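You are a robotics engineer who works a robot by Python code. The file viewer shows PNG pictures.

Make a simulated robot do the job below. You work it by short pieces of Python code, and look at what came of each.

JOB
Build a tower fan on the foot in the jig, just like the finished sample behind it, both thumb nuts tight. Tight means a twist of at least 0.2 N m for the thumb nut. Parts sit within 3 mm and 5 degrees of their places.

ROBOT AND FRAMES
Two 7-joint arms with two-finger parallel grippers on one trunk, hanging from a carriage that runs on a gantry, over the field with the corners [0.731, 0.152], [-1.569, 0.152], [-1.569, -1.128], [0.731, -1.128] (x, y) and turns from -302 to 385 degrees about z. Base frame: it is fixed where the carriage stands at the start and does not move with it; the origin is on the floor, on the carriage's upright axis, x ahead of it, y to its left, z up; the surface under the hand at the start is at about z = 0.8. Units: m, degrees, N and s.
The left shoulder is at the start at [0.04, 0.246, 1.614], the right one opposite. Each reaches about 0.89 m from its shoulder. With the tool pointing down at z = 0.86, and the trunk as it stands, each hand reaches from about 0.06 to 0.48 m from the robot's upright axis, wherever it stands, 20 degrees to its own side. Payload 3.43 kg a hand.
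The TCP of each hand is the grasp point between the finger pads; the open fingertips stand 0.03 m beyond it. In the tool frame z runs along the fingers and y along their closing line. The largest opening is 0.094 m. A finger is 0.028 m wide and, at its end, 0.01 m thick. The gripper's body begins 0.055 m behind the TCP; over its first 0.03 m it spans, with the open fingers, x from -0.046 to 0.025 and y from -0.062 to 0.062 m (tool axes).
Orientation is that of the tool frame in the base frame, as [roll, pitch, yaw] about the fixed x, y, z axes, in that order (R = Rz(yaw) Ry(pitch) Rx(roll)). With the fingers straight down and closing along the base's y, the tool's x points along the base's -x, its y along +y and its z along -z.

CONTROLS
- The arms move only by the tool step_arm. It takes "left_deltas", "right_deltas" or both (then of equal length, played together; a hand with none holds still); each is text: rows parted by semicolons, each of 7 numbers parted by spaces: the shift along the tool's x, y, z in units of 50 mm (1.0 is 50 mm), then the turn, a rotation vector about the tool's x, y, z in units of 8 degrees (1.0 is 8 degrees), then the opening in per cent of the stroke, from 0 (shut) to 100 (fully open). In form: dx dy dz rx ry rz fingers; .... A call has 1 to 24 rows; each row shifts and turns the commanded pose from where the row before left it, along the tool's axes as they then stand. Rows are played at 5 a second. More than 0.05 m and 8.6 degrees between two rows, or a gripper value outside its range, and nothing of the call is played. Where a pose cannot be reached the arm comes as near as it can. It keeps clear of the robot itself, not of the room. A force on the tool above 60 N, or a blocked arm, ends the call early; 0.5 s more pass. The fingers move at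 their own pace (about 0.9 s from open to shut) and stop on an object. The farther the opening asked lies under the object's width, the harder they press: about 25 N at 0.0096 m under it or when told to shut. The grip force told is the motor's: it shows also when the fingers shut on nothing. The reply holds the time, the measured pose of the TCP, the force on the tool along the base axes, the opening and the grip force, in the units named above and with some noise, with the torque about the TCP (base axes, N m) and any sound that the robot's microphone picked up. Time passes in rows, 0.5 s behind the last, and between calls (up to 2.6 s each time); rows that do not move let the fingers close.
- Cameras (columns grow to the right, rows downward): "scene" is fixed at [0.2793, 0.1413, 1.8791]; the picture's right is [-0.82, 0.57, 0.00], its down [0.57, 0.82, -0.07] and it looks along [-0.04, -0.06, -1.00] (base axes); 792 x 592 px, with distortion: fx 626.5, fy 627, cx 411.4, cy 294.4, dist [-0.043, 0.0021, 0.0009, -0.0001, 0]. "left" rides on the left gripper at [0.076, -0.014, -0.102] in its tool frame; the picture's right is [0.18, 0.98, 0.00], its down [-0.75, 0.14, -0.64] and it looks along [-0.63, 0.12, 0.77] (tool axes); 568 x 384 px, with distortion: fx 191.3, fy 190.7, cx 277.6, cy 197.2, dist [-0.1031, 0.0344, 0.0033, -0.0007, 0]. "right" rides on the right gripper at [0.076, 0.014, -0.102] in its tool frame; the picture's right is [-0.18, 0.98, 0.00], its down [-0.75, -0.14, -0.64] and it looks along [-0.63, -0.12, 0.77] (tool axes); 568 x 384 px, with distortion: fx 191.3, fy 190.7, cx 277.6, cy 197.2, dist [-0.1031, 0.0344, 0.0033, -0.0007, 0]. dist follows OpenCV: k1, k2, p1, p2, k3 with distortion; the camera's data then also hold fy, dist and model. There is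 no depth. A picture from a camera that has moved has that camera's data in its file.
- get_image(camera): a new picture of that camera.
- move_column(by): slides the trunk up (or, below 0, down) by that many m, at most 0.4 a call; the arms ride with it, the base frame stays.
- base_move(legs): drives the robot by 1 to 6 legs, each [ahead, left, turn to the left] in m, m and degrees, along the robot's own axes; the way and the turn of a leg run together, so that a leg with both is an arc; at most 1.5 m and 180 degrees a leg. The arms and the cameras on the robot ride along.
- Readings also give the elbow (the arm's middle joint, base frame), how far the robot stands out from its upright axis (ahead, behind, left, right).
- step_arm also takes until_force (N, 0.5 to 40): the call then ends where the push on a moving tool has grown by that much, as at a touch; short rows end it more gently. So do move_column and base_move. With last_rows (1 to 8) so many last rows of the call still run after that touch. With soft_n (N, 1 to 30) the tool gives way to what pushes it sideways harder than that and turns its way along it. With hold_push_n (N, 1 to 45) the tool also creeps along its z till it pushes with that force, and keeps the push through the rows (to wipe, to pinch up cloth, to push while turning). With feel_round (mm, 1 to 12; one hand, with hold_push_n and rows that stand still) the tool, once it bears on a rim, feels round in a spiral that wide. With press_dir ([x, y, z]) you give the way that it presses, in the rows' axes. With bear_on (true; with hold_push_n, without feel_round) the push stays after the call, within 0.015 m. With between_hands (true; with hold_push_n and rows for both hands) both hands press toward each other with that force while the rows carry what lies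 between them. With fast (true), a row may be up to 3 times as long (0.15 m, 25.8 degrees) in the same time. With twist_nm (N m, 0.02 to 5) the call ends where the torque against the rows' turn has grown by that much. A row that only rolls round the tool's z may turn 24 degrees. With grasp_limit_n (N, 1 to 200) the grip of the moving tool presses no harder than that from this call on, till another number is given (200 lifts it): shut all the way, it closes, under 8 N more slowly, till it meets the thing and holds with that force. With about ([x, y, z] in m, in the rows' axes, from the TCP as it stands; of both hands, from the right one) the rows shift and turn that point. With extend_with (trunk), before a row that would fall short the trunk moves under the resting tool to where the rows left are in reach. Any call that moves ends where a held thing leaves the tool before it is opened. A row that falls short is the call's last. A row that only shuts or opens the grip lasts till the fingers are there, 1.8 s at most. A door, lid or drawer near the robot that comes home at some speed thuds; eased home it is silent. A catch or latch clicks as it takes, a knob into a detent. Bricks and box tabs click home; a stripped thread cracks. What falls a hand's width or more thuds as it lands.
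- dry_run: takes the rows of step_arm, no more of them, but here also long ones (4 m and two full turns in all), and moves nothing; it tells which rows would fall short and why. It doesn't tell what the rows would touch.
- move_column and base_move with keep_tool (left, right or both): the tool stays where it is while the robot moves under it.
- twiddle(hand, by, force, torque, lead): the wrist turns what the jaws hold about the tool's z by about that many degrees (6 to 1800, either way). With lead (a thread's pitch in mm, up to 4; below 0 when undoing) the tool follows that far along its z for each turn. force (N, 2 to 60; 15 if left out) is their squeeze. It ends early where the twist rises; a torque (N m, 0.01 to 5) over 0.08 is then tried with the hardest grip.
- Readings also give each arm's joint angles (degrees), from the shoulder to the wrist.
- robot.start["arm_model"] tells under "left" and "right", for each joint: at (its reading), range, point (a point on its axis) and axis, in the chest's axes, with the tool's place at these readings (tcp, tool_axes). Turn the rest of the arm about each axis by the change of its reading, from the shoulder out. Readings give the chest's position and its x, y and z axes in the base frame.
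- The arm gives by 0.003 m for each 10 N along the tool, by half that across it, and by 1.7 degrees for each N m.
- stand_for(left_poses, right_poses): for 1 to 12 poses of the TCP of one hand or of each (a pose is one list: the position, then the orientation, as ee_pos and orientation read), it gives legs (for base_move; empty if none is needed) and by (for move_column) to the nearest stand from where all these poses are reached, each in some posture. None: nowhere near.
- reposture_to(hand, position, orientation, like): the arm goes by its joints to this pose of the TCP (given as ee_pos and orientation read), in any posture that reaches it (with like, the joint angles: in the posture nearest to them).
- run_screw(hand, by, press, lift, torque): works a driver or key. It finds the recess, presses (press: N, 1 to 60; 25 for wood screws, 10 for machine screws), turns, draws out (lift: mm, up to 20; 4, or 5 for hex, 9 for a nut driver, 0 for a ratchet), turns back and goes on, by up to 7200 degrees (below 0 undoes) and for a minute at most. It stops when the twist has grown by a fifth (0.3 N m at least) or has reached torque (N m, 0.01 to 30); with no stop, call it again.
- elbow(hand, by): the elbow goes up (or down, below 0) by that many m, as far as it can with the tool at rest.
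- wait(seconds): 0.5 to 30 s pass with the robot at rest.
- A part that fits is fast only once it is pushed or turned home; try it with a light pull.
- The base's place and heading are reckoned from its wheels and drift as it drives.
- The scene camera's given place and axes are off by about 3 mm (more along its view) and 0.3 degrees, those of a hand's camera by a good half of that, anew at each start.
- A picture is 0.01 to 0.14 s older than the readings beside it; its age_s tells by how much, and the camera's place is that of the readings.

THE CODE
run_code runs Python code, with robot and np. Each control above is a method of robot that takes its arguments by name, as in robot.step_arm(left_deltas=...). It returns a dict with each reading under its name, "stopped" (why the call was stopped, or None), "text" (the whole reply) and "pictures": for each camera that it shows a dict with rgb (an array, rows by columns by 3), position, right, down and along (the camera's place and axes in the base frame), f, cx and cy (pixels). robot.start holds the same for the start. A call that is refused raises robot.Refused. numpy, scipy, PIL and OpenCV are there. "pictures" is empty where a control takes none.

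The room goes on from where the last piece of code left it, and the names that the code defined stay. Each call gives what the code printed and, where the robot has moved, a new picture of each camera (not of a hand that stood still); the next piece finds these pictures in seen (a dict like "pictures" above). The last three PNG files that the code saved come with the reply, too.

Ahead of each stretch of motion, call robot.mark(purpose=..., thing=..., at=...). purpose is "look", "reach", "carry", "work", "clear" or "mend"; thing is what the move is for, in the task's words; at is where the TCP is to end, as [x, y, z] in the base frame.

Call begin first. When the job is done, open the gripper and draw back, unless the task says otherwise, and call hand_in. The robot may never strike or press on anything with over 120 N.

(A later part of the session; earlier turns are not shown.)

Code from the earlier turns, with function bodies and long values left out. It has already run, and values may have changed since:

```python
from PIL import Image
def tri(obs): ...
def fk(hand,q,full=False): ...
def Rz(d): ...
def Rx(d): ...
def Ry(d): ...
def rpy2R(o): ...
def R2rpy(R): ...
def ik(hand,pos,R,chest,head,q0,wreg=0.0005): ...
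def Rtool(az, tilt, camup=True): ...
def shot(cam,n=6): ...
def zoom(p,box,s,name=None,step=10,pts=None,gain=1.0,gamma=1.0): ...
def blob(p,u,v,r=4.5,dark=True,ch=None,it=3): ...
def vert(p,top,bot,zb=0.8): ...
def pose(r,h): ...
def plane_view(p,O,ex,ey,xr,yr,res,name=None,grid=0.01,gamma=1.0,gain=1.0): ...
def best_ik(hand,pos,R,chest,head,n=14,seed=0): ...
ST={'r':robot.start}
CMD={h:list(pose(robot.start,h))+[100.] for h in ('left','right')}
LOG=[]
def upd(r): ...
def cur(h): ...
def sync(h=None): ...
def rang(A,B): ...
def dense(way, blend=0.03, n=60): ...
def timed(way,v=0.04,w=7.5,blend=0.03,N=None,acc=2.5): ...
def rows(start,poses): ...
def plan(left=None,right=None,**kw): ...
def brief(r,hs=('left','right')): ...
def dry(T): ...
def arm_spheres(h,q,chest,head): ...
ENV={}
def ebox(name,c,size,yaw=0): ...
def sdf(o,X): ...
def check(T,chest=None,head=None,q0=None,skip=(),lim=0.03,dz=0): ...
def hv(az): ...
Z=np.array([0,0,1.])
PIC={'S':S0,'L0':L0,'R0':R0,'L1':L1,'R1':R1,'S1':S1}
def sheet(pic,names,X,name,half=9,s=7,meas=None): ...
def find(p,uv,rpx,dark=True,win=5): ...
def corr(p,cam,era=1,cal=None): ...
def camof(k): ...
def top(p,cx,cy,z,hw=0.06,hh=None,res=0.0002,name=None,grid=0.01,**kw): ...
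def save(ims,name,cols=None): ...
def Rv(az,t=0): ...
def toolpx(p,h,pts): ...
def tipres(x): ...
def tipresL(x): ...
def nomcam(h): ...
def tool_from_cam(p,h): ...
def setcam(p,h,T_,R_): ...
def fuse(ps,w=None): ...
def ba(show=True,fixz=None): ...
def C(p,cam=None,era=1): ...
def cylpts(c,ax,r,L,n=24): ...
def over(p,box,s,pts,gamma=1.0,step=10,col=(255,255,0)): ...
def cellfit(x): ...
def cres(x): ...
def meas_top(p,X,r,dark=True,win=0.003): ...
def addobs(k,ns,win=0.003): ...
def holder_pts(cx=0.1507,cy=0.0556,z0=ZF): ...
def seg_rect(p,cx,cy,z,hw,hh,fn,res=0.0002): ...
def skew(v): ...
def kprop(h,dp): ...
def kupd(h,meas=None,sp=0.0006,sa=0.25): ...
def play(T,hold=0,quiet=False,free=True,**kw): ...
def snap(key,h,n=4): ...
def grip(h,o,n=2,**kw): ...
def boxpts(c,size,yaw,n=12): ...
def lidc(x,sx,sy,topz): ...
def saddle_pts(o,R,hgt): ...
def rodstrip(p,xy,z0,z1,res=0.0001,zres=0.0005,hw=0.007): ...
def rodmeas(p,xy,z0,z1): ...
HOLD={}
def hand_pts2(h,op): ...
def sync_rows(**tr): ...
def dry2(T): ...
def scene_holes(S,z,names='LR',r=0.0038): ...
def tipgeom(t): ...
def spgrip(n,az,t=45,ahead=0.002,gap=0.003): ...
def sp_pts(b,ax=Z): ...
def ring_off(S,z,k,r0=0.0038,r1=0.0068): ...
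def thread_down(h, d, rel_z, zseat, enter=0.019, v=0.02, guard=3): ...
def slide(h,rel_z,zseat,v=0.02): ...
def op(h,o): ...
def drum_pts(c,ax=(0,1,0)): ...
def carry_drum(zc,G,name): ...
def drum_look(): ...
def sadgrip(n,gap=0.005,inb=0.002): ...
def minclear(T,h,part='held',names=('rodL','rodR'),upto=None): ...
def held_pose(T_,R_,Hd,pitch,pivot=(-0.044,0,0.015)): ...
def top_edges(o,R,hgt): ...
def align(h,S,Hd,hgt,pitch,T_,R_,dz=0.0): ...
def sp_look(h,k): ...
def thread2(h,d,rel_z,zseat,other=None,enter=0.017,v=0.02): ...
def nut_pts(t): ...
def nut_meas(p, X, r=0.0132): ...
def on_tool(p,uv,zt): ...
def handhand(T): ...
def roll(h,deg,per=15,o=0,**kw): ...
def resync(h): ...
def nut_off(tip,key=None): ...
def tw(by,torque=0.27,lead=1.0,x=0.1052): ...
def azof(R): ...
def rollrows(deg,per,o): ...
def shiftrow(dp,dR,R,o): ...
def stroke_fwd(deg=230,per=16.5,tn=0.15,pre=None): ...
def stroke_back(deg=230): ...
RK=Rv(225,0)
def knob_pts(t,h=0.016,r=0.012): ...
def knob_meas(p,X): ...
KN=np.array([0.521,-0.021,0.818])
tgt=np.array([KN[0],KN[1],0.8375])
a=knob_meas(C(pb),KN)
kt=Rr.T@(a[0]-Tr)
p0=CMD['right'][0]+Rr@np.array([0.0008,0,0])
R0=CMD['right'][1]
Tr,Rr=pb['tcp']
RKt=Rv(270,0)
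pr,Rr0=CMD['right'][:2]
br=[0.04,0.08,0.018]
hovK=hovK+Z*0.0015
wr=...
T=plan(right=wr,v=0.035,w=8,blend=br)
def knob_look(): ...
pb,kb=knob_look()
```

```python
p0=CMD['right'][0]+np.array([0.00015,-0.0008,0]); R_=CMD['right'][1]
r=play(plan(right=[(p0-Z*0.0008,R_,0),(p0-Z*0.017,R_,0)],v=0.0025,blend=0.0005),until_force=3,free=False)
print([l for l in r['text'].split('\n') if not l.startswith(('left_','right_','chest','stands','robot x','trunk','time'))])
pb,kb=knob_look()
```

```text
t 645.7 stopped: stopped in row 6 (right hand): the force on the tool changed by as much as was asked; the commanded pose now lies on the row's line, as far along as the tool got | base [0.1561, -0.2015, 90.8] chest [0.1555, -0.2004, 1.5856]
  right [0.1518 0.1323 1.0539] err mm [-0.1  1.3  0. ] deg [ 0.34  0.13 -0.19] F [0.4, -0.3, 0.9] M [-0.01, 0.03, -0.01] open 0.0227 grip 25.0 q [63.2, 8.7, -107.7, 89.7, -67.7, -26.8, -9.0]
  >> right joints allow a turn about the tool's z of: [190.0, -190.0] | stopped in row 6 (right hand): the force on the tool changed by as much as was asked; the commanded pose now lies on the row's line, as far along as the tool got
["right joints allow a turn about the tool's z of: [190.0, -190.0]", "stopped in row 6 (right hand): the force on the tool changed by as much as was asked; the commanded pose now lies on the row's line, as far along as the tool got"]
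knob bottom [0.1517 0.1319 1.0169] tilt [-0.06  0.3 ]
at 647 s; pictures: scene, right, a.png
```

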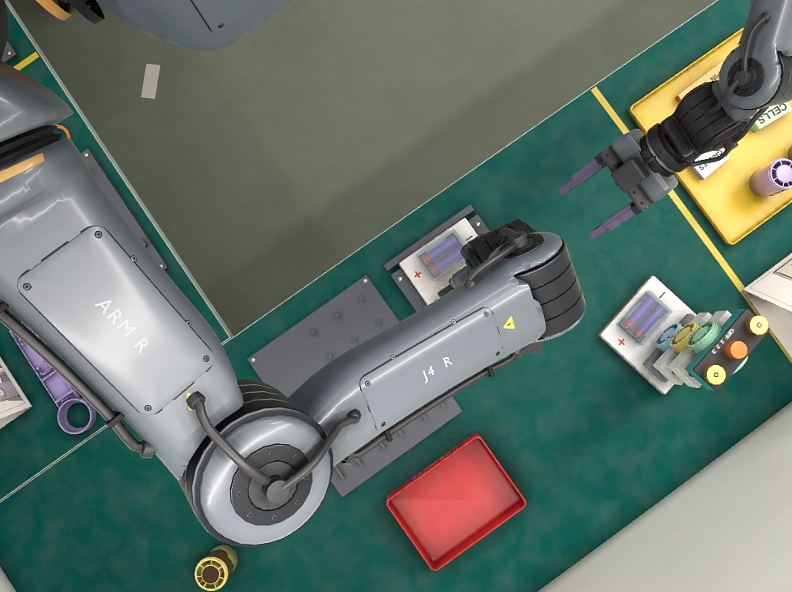

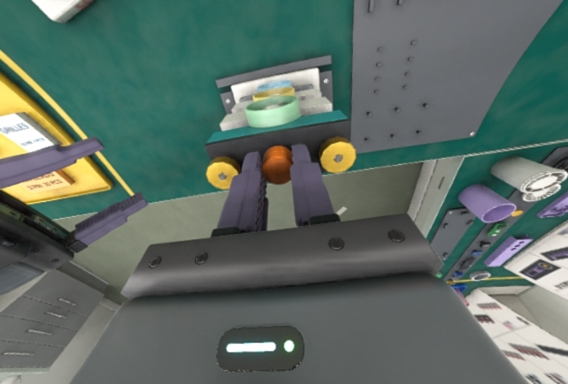

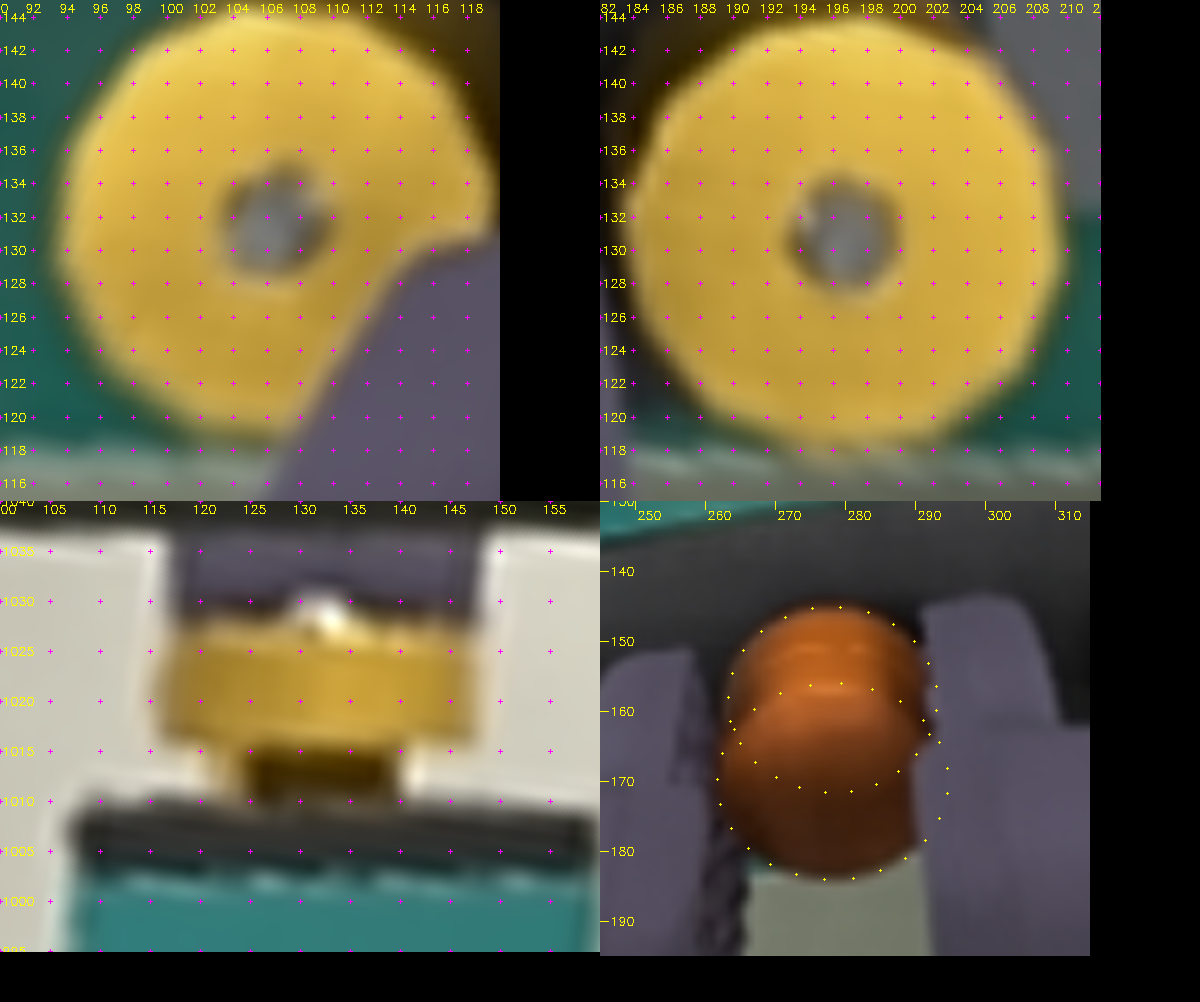

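```python
robot.mark(purpose='work',thing='orange knob',at=[0.1516,0.1305,1.048])
d=CMD['right'][1].T@np.array([-0.0001,-0.0012,0])/0.05
s='; '.join(['%.4f %.4f 0 0 0 0 0'%(d[0]/2,d[1]/2)]*2+['0 0 0 0 0 0 0']*6)
z0=cur('right')[0][2]; r=upd(robot.step_arm(right_deltas=s,hold_push_n=6)); brief(r,['right']); print('dz',cur('right')[0][2]-z0); resync('right')
print([l for l in r['text'].split('\n') if not l.startswith(('left_','right_','chest','stands','robot x','trunk','time'))])
pb,kb=knob_look()
```

```text
t 649.2 stopped: None | base [0.1561, -0.2015, 90.8] chest [0.1555, -0.2002, 1.5858]
  right [0.1519 0.132  1.0537] err mm [-0.   1.  -0.2] deg [ 0.44  0.13 -0.19] F [-0.2, -0.2, 7.7] M [-0.02, -0.01, -0.02] open 0.0227 grip 25.1 q [63.1, 8.7, -107.7, 89.8, -67.6, -27.0, -8.9]
  >> left_mean force: [-0.12, 0.18, -0.36] | right_mean force: [0.39, 0.78, 6.27] | right joints allow a turn about the tool's z of: [190.0, -180.0]
dz -0.00019999999999997797
["right joints allow a turn about the tool's z of: [190.0, -180.0]"]
knob bottom [0.1519 0.1322 1.0166] tilt [-0.11  0.52]
at 649 s; pictures: scene, a.png
```

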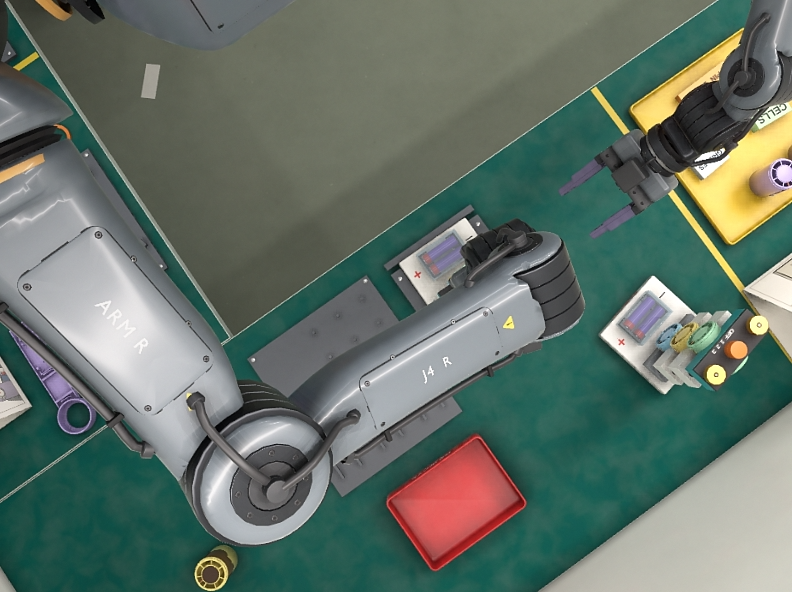

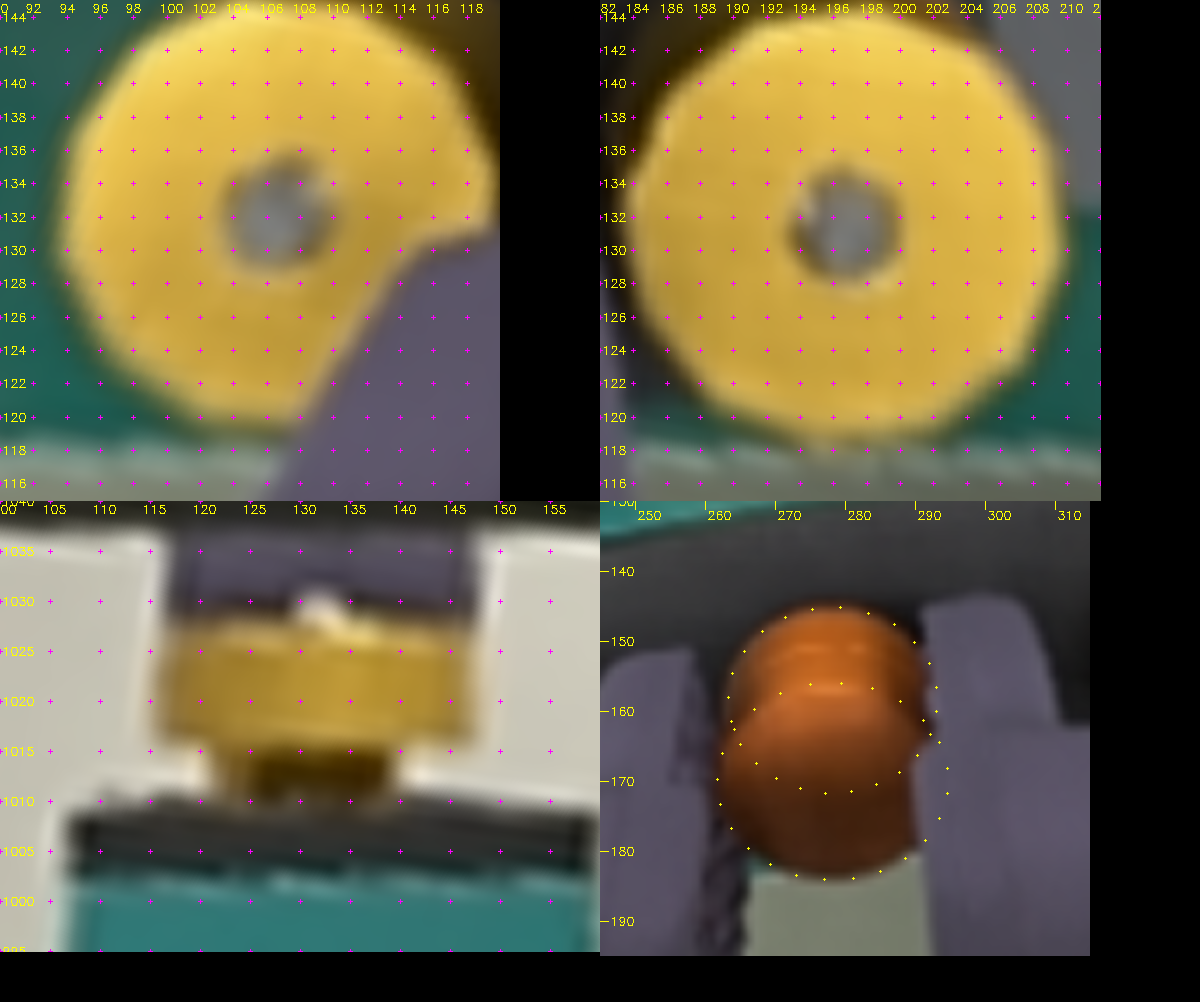

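```python
z0=cur('right')[0][2]; r=upd(robot.step_arm(right_deltas='; '.join(['0 0 0 0 0 0 0']*4),hold_push_n=18,feel_round=2)); brief(r,['right']); print('dz',cur('right')[0][2]-z0); resync('right')
print([l for l in r['text'].split('\n') if not l.startswith(('left_','right_','chest','stands','robot x','trunk','time'))])
pb,kb=knob_look()
```

```text
t 653.6 stopped: stopped in row 4 (right hand): it sank and bears again, or is held from two sides; the commanded pose is now the measured one | base [0.1561, -0.2015, 90.8] chest [0.1557, -0.2003, 1.5854]
  right [0.1521 0.1296 1.0445] err mm [ 0.2 -2.4 -9.2] deg [-0.4 -0.8  0.1] F [2.4, 0.9, 2.0] M [0.09, 0.03, 0.0] open 0.0228 grip 25.3 q [62.2, 7.8, -108.1, 87.7, -67.4, -26.9, -9.8]
  >> left_mean force: [0.03, 0.13, -0.02] | right_mean force: [0.85, 0.05, 8.1] | right joints allow a turn about the tool's z of: [190.0, -180.0] | the right tool went since the first touch: [-0.0002, -0.0017, -0.0098] | heard: snap | stopped in row 4 (right hand): it sank and bears again, or is held from two sides; the commanded pose is now the measured one
dz -0.009200000000000097
["right joints allow a turn about the tool's z of: [190.0, -180.0]", 'the right tool went since the first touch: [-0.0002, -0.0017, -0.0098]', 'heard: snap', 'stopped in row 4 (right hand): it sank and bears again, or is held from two sides; the commanded pose is now the measured one']
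knob bottom [0.1524 0.1294 1.0075] tilt [0.69 0.14]
at 655 s; pictures: scene, right, a.png
```

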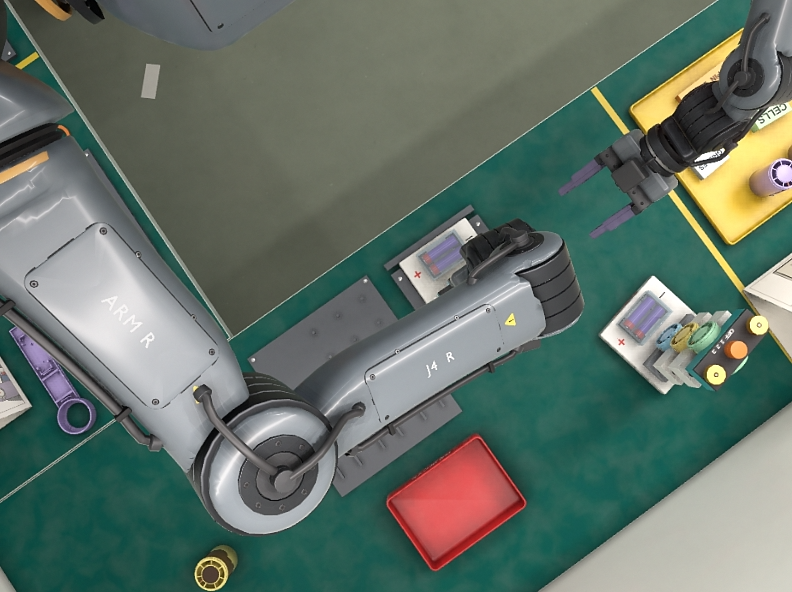

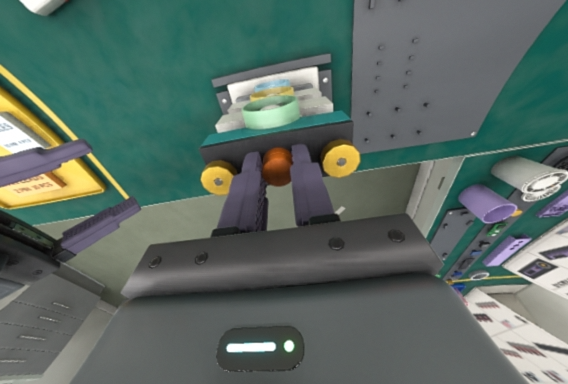

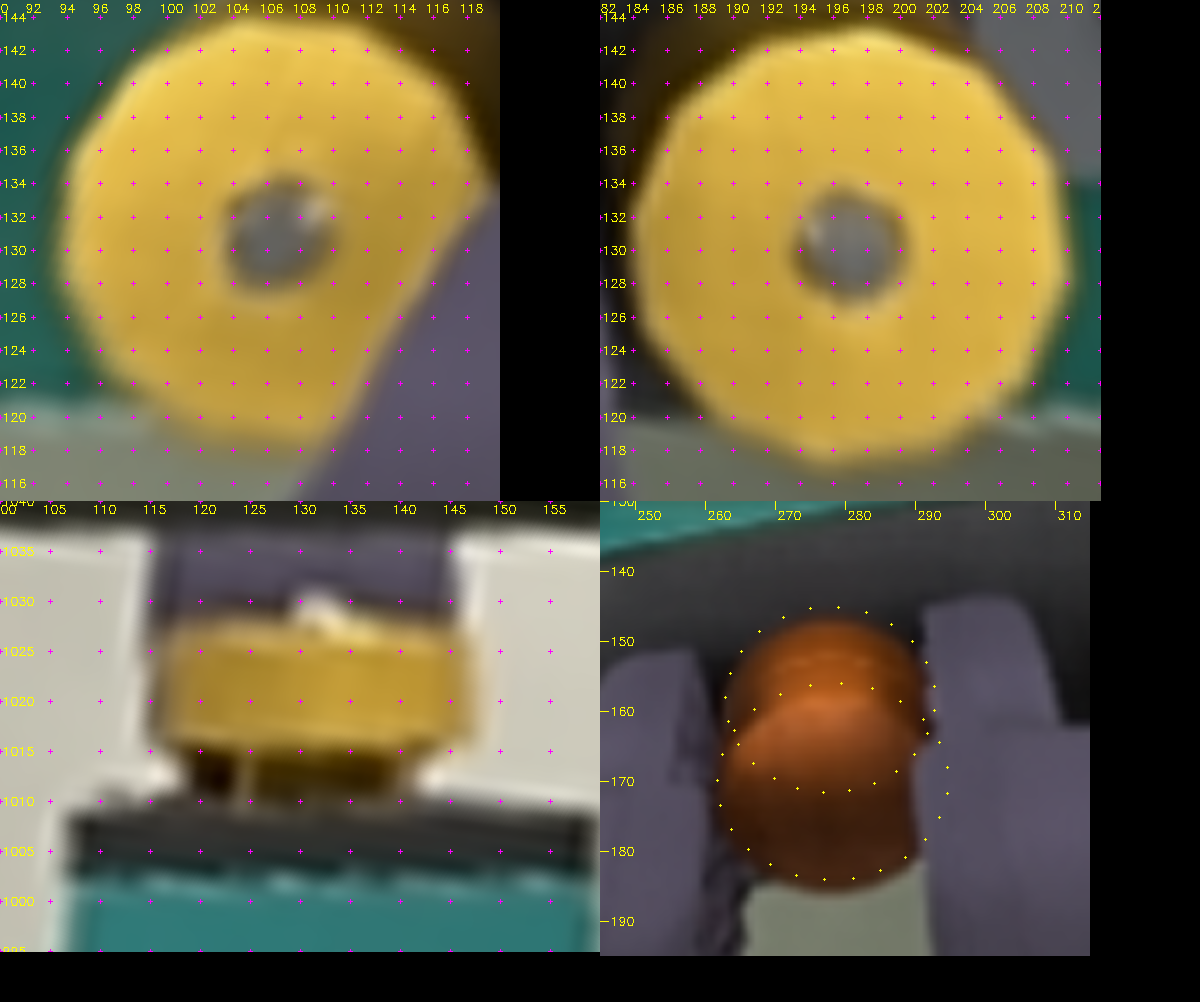

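```python
HOLD.pop('right',None); ebox('knobT',(0.1518,0.1305,1.020),(0.024,0.024,0.018))
pr,Rr=CMD['right'][:2]; op('right',33)
END=np.array([0.32,0.03,1.04]); RE=Rv(150,35)
wr=[(pr+np.array([0,0,0.04]),Rr,33),((0.27,0.08,1.09),Rv(215,5),70),(END,RE,70)]
br=[0.018,0.04]
tr=[(pr,Rr,33)]*2+plan(right=wr,v=0.03,w=8,blend=br)['right']
check({'right':plan(right=wr,v=0.008,w=3,blend=br)['right']},lim=0.03)
op('right',0); T={'right':tr}
if dry2(T):
    robot.mark(purpose='clear',thing='finished tower fan',at=[float(x) for x in END])
    play(T)
    pb=snap('F0','right',12); pa=snap('F1','left',12); S=shot('scene',10); PIC['SF']=S
    save([zoom(C(pb),(130,40,430,240),5)],'a.png')
    save([top(C(S),0.151,0.10,1.02,0.10,0.09,res=0.00022),plane_view(C(pa),(0.1515,0,0),(0,1,0),(0,0,1),(0.03,0.23),(0.79,1.05),0.0003,None,0.01)],'b.png',2)
```

```text
right 48 rows, ik err mm 0.0 q end [26, 64, -99, 119, 4, -25, 37] near: ['finger-knobT 3mm@0', 'finger-pan 6mm@0', 'finger-nutR 6mm@0', 'finger-nutL 8mm@0', 'finger-spindle 11mm@0', 'finger-cap 12mm@0', 'finger-rodR 16mm@0', 'finger-rodL 19mm@0', 'finger-drum3 22mm@0']
21 rows, dry: every row is in reach
t 660.6 stopped: None | base [0.1561, -0.2015, 90.8] chest [0.1555, -0.2006, 1.5858]
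  right [0.3187 0.0291 1.038 ] err mm [-1.3 -0.9 -2. ] deg [ 0.09 -0.17  0.19] F [-0.3, 0.5, 0.1] M [0.03, 0.0, -0.02] open 0.0656 grip 0.1 q [26.9, 63.4, -100.3, 118.5, 4.4, -25.4, 36.9]
  >> right joints allow a turn about the tool's z of: [140.0, -220.0]
at 661 s; pictures: scene, right, a.png, b.png
```

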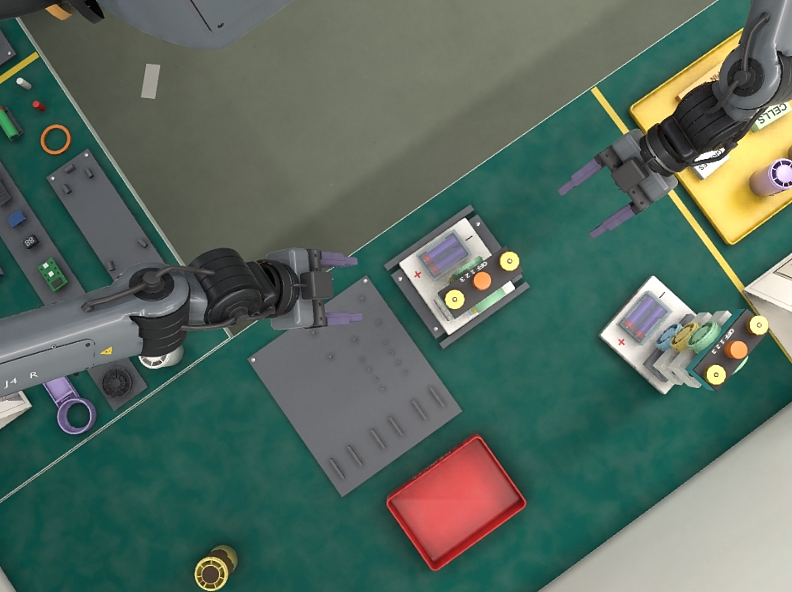

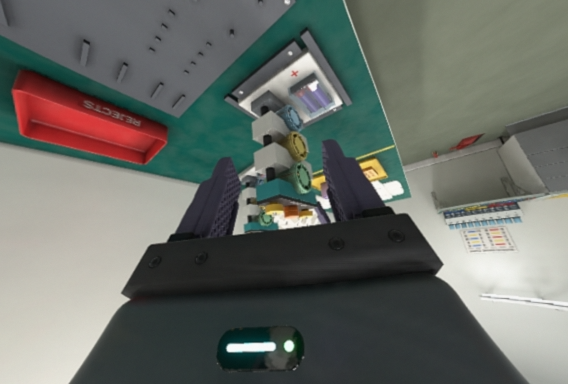

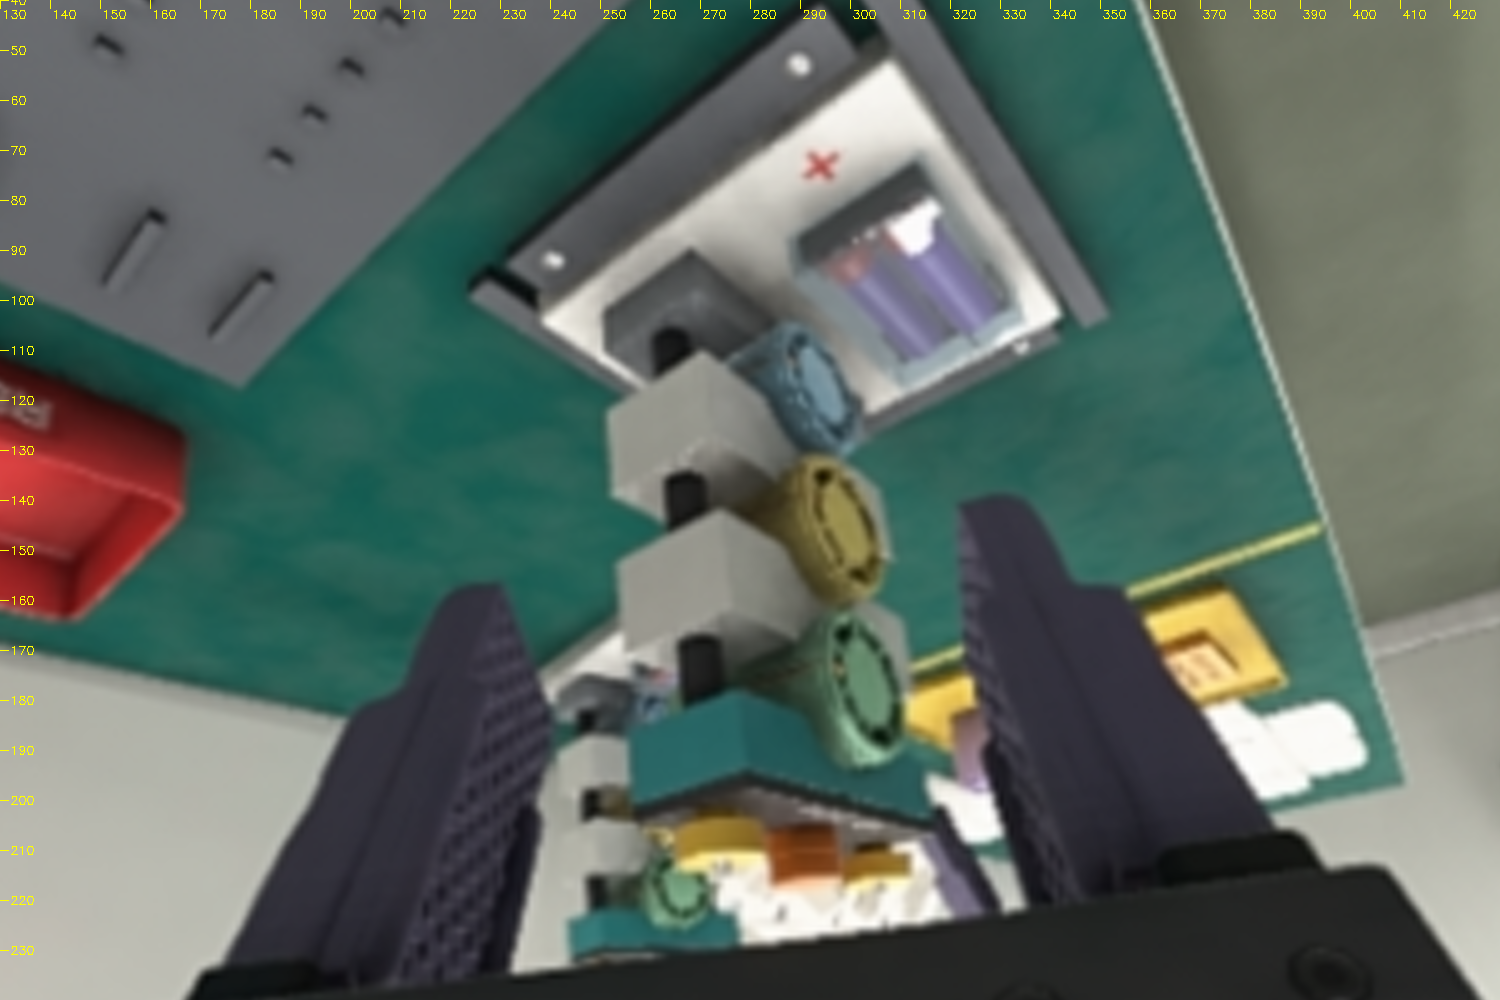

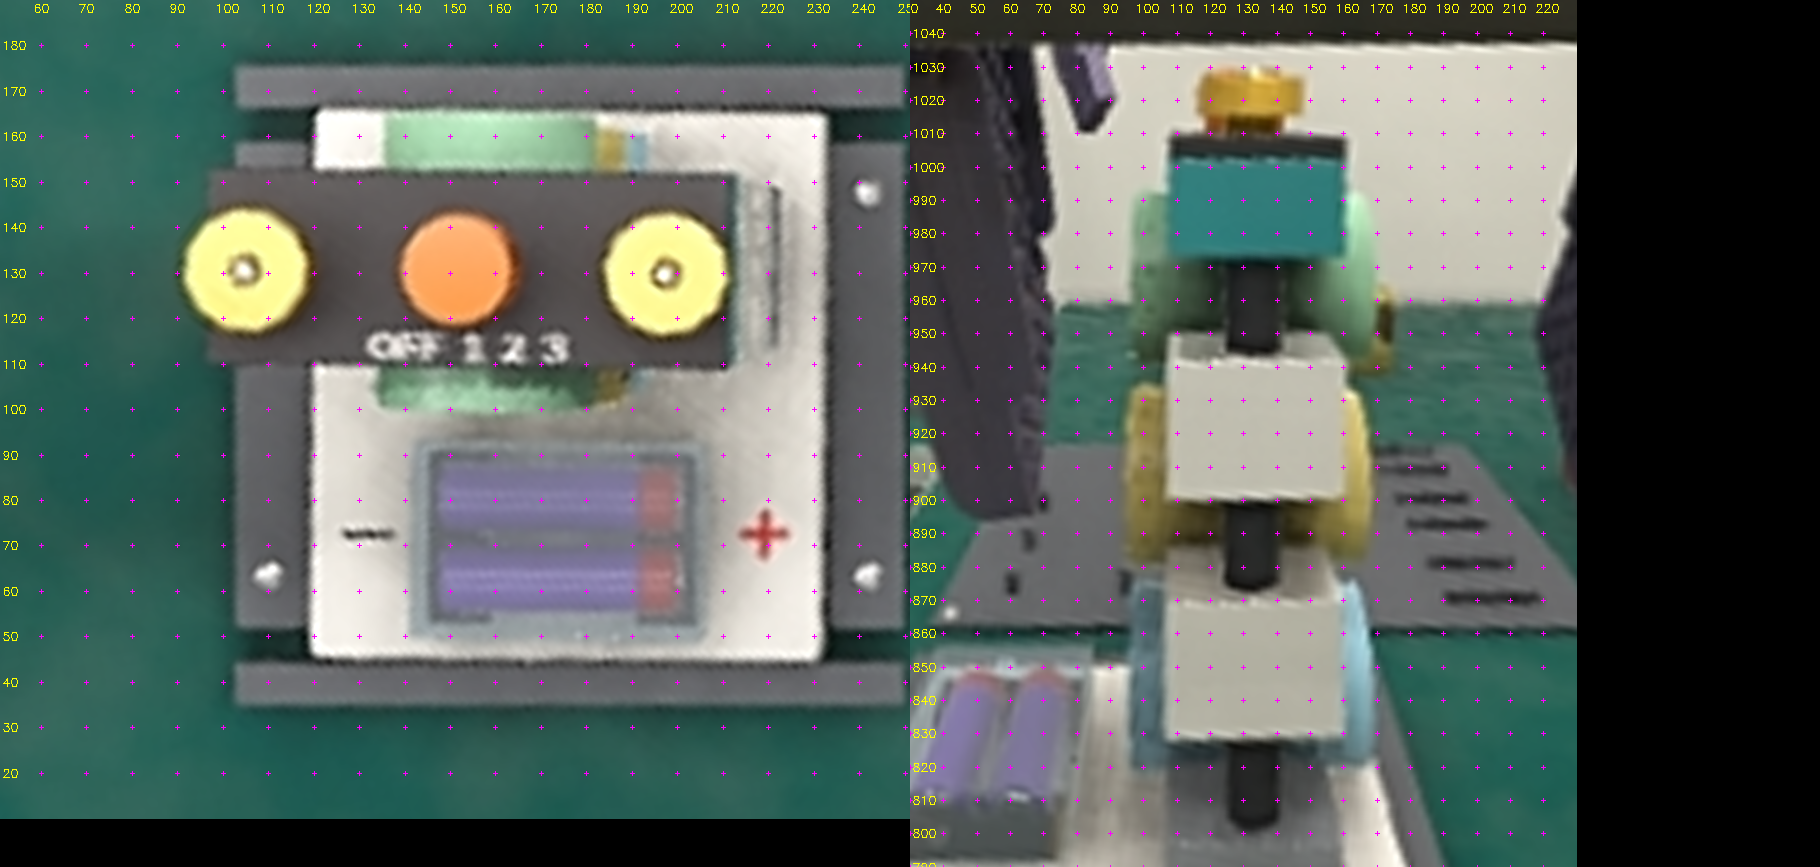

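```python
def tower_pts(c,yaw):
    R=Rz(yaw); P=[]
    for zc in (0.848,0.908,0.968): P.append(cylpts(np.array([0,0,zc]),(0,1,0),0.026,0.069,20))
    for x in (-0.046,0.046): P.append(cylpts(np.array([x,0,1.0205]),Z,0.0133,0.010,12))
    P.append(cylpts(np.array([0,0,1.020]),Z,0.012,0.018,12)); P.append(boxpts((0,0,1.008),(.116,.044,.006),0,n=10))
    return np.vstack(P)@R.T+np.r_[c,0]
Cs=C(S)
a=knob_meas(Cs,np.array([-0.078,0.410,1.029])); b=knob_meas(Cs,np.array([0.1515,0.1305,1.029])); print(a,b)
nl=[nut_meas(Cs,np.r_[a[0][:2]+s*0.046*hv(11.9)[:2],1.0255])[0] for s in(-1,1)]; print(nl,(nl[0]+nl[1])/2, np.linalg.norm(nl[0]-nl[1]))
nm=[nut_meas(Cs,np.r_[b[0][:2]+s*0.046*hv(0)[:2],1.0255])[0] for s in(-1,1)]; print(nm,(nm[0]+nm[1])/2)
yawS=np.degrees(np.arctan2(*(nl[1]-nl[0])[[1,0]])); cS=((nl[0]+nl[1])/2)[:2]; cM=((nm[0]+nm[1])/2)[:2]
save([over(Cs,(630,295,780,405),6,tower_pts(cS,yawS)),over(Cs,(410,225,540,335),6,tower_pts(cM,-0.3))],'a.png',2)
S0=PIC['S']['rgb']; d=np.abs(S['rgb'].astype(int)-S0.astype(int)).max(2)
Image.fromarray(np.hstack([S0,np.dstack([np.clip(d*3,0,255).astype(np.uint8)]*3)])).save('b.png')
save([over(C(PIC['P5']),(0,140,200,310),7,tower_pts(cS,yawS))],'c.png')
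print([ (l.get('time_s'),l.get('heard')) for l in LOG if l.get('heard')])
```

```text
(array([-0.0784,  0.4104,  1.029 ]), np.float64(0.02368521360280107)) (array([0.1527, 0.131 , 1.029 ]), np.float64(0.023281008178305154))
[array([-0.126 ,  0.4025,  1.0255]), array([-0.0336,  0.4202,  1.0255])] [-0.0798  0.4113  1.0255] 0.09412116474243908
[array([0.1061, 0.1308, 1.0255]), array([0.1979, 0.1299, 1.0255])] [0.152  0.1303 1.0255]
[(53.8, 'snap'), (653.6, 'snap')]
at 661 s; pictures: a.png, b.png, c.png
```

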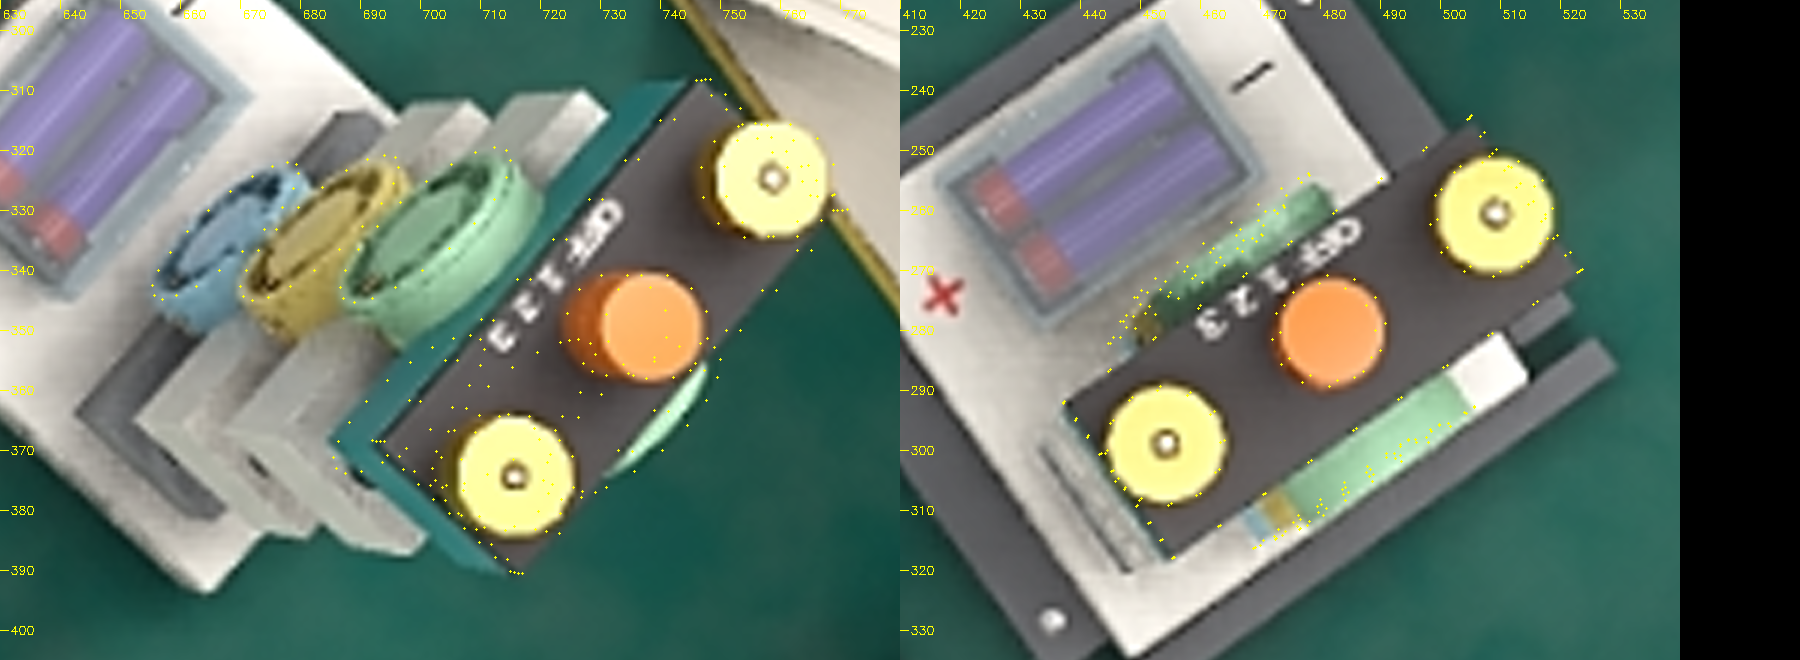

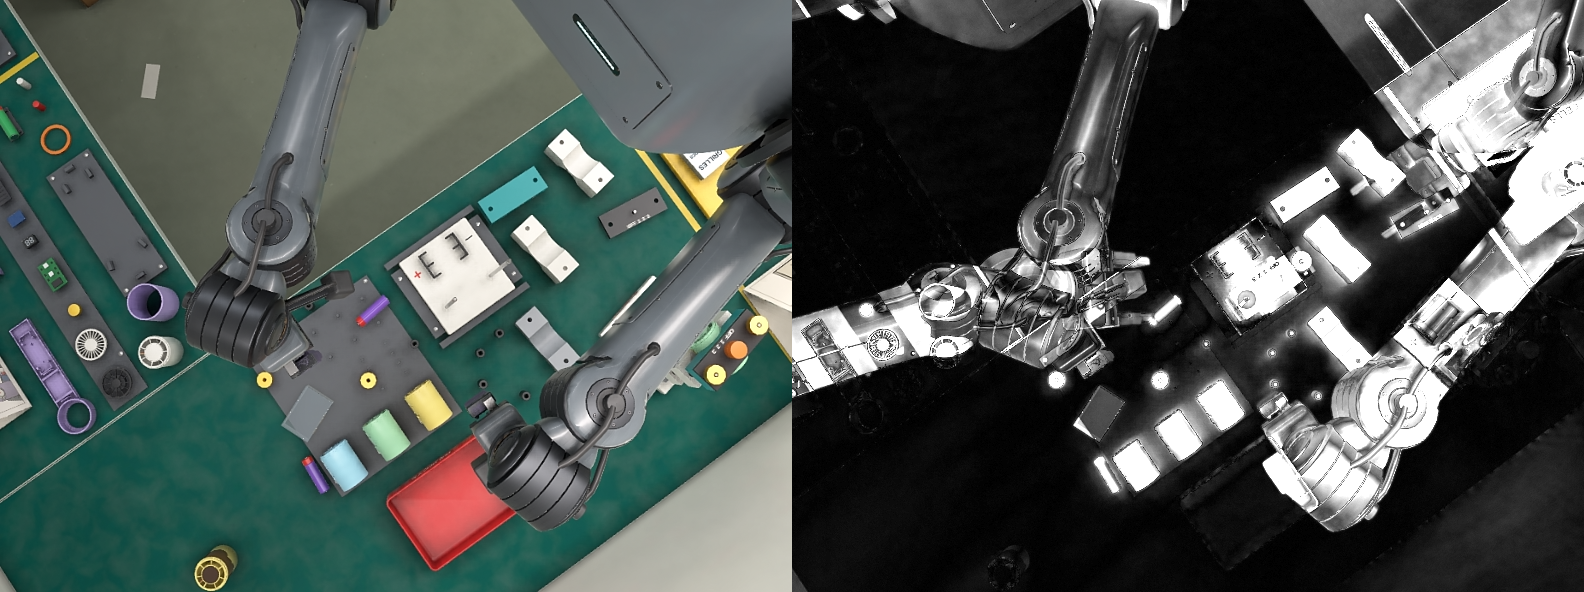

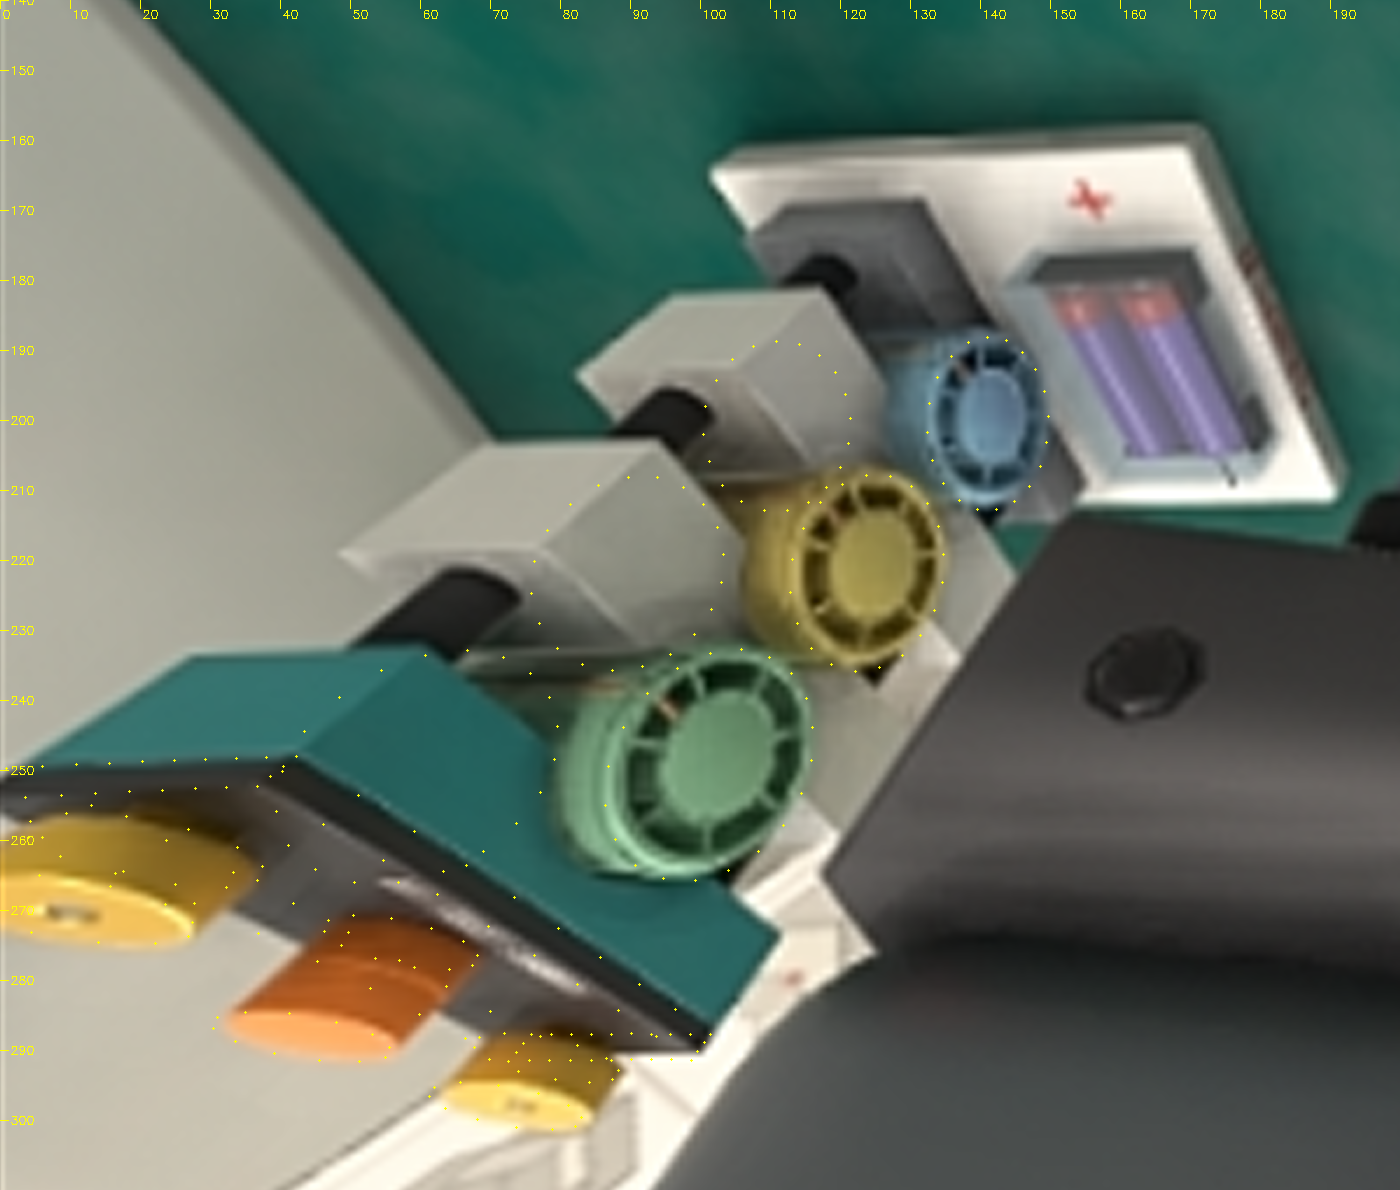

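```python
save([over(C(PIC['F0']),(240,160,330,230),14,tower_pts(cM-np.array([0.0005,0.0005]),-0.3))],'a.png')
print(ST['r']['left_opening'], ST['r']['right_opening'])
```

```text
0.0659 0.0656
at 661 s; pictures: a.png
```

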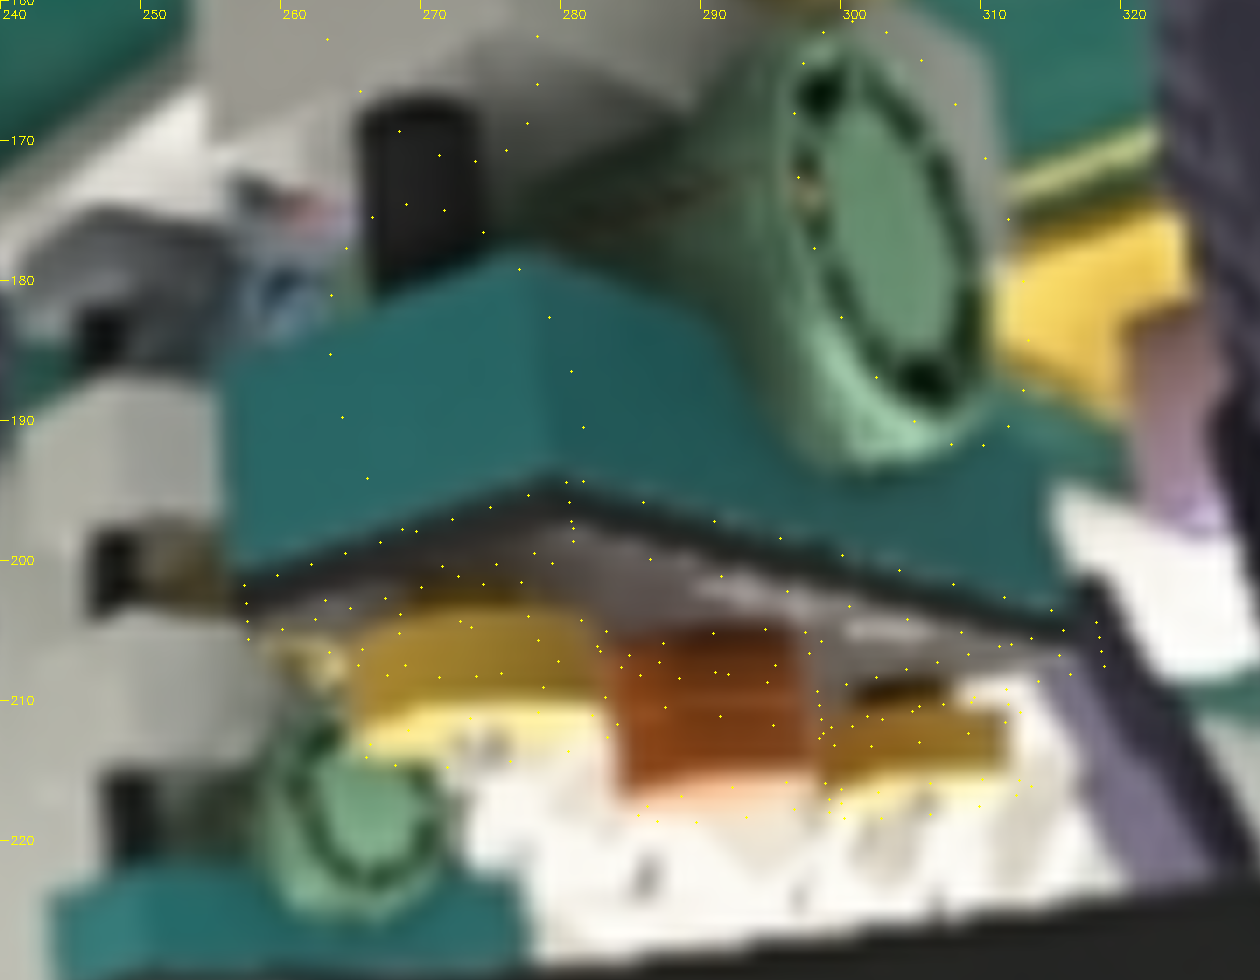

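Request:
hand_in()

```text
Handed in.
```

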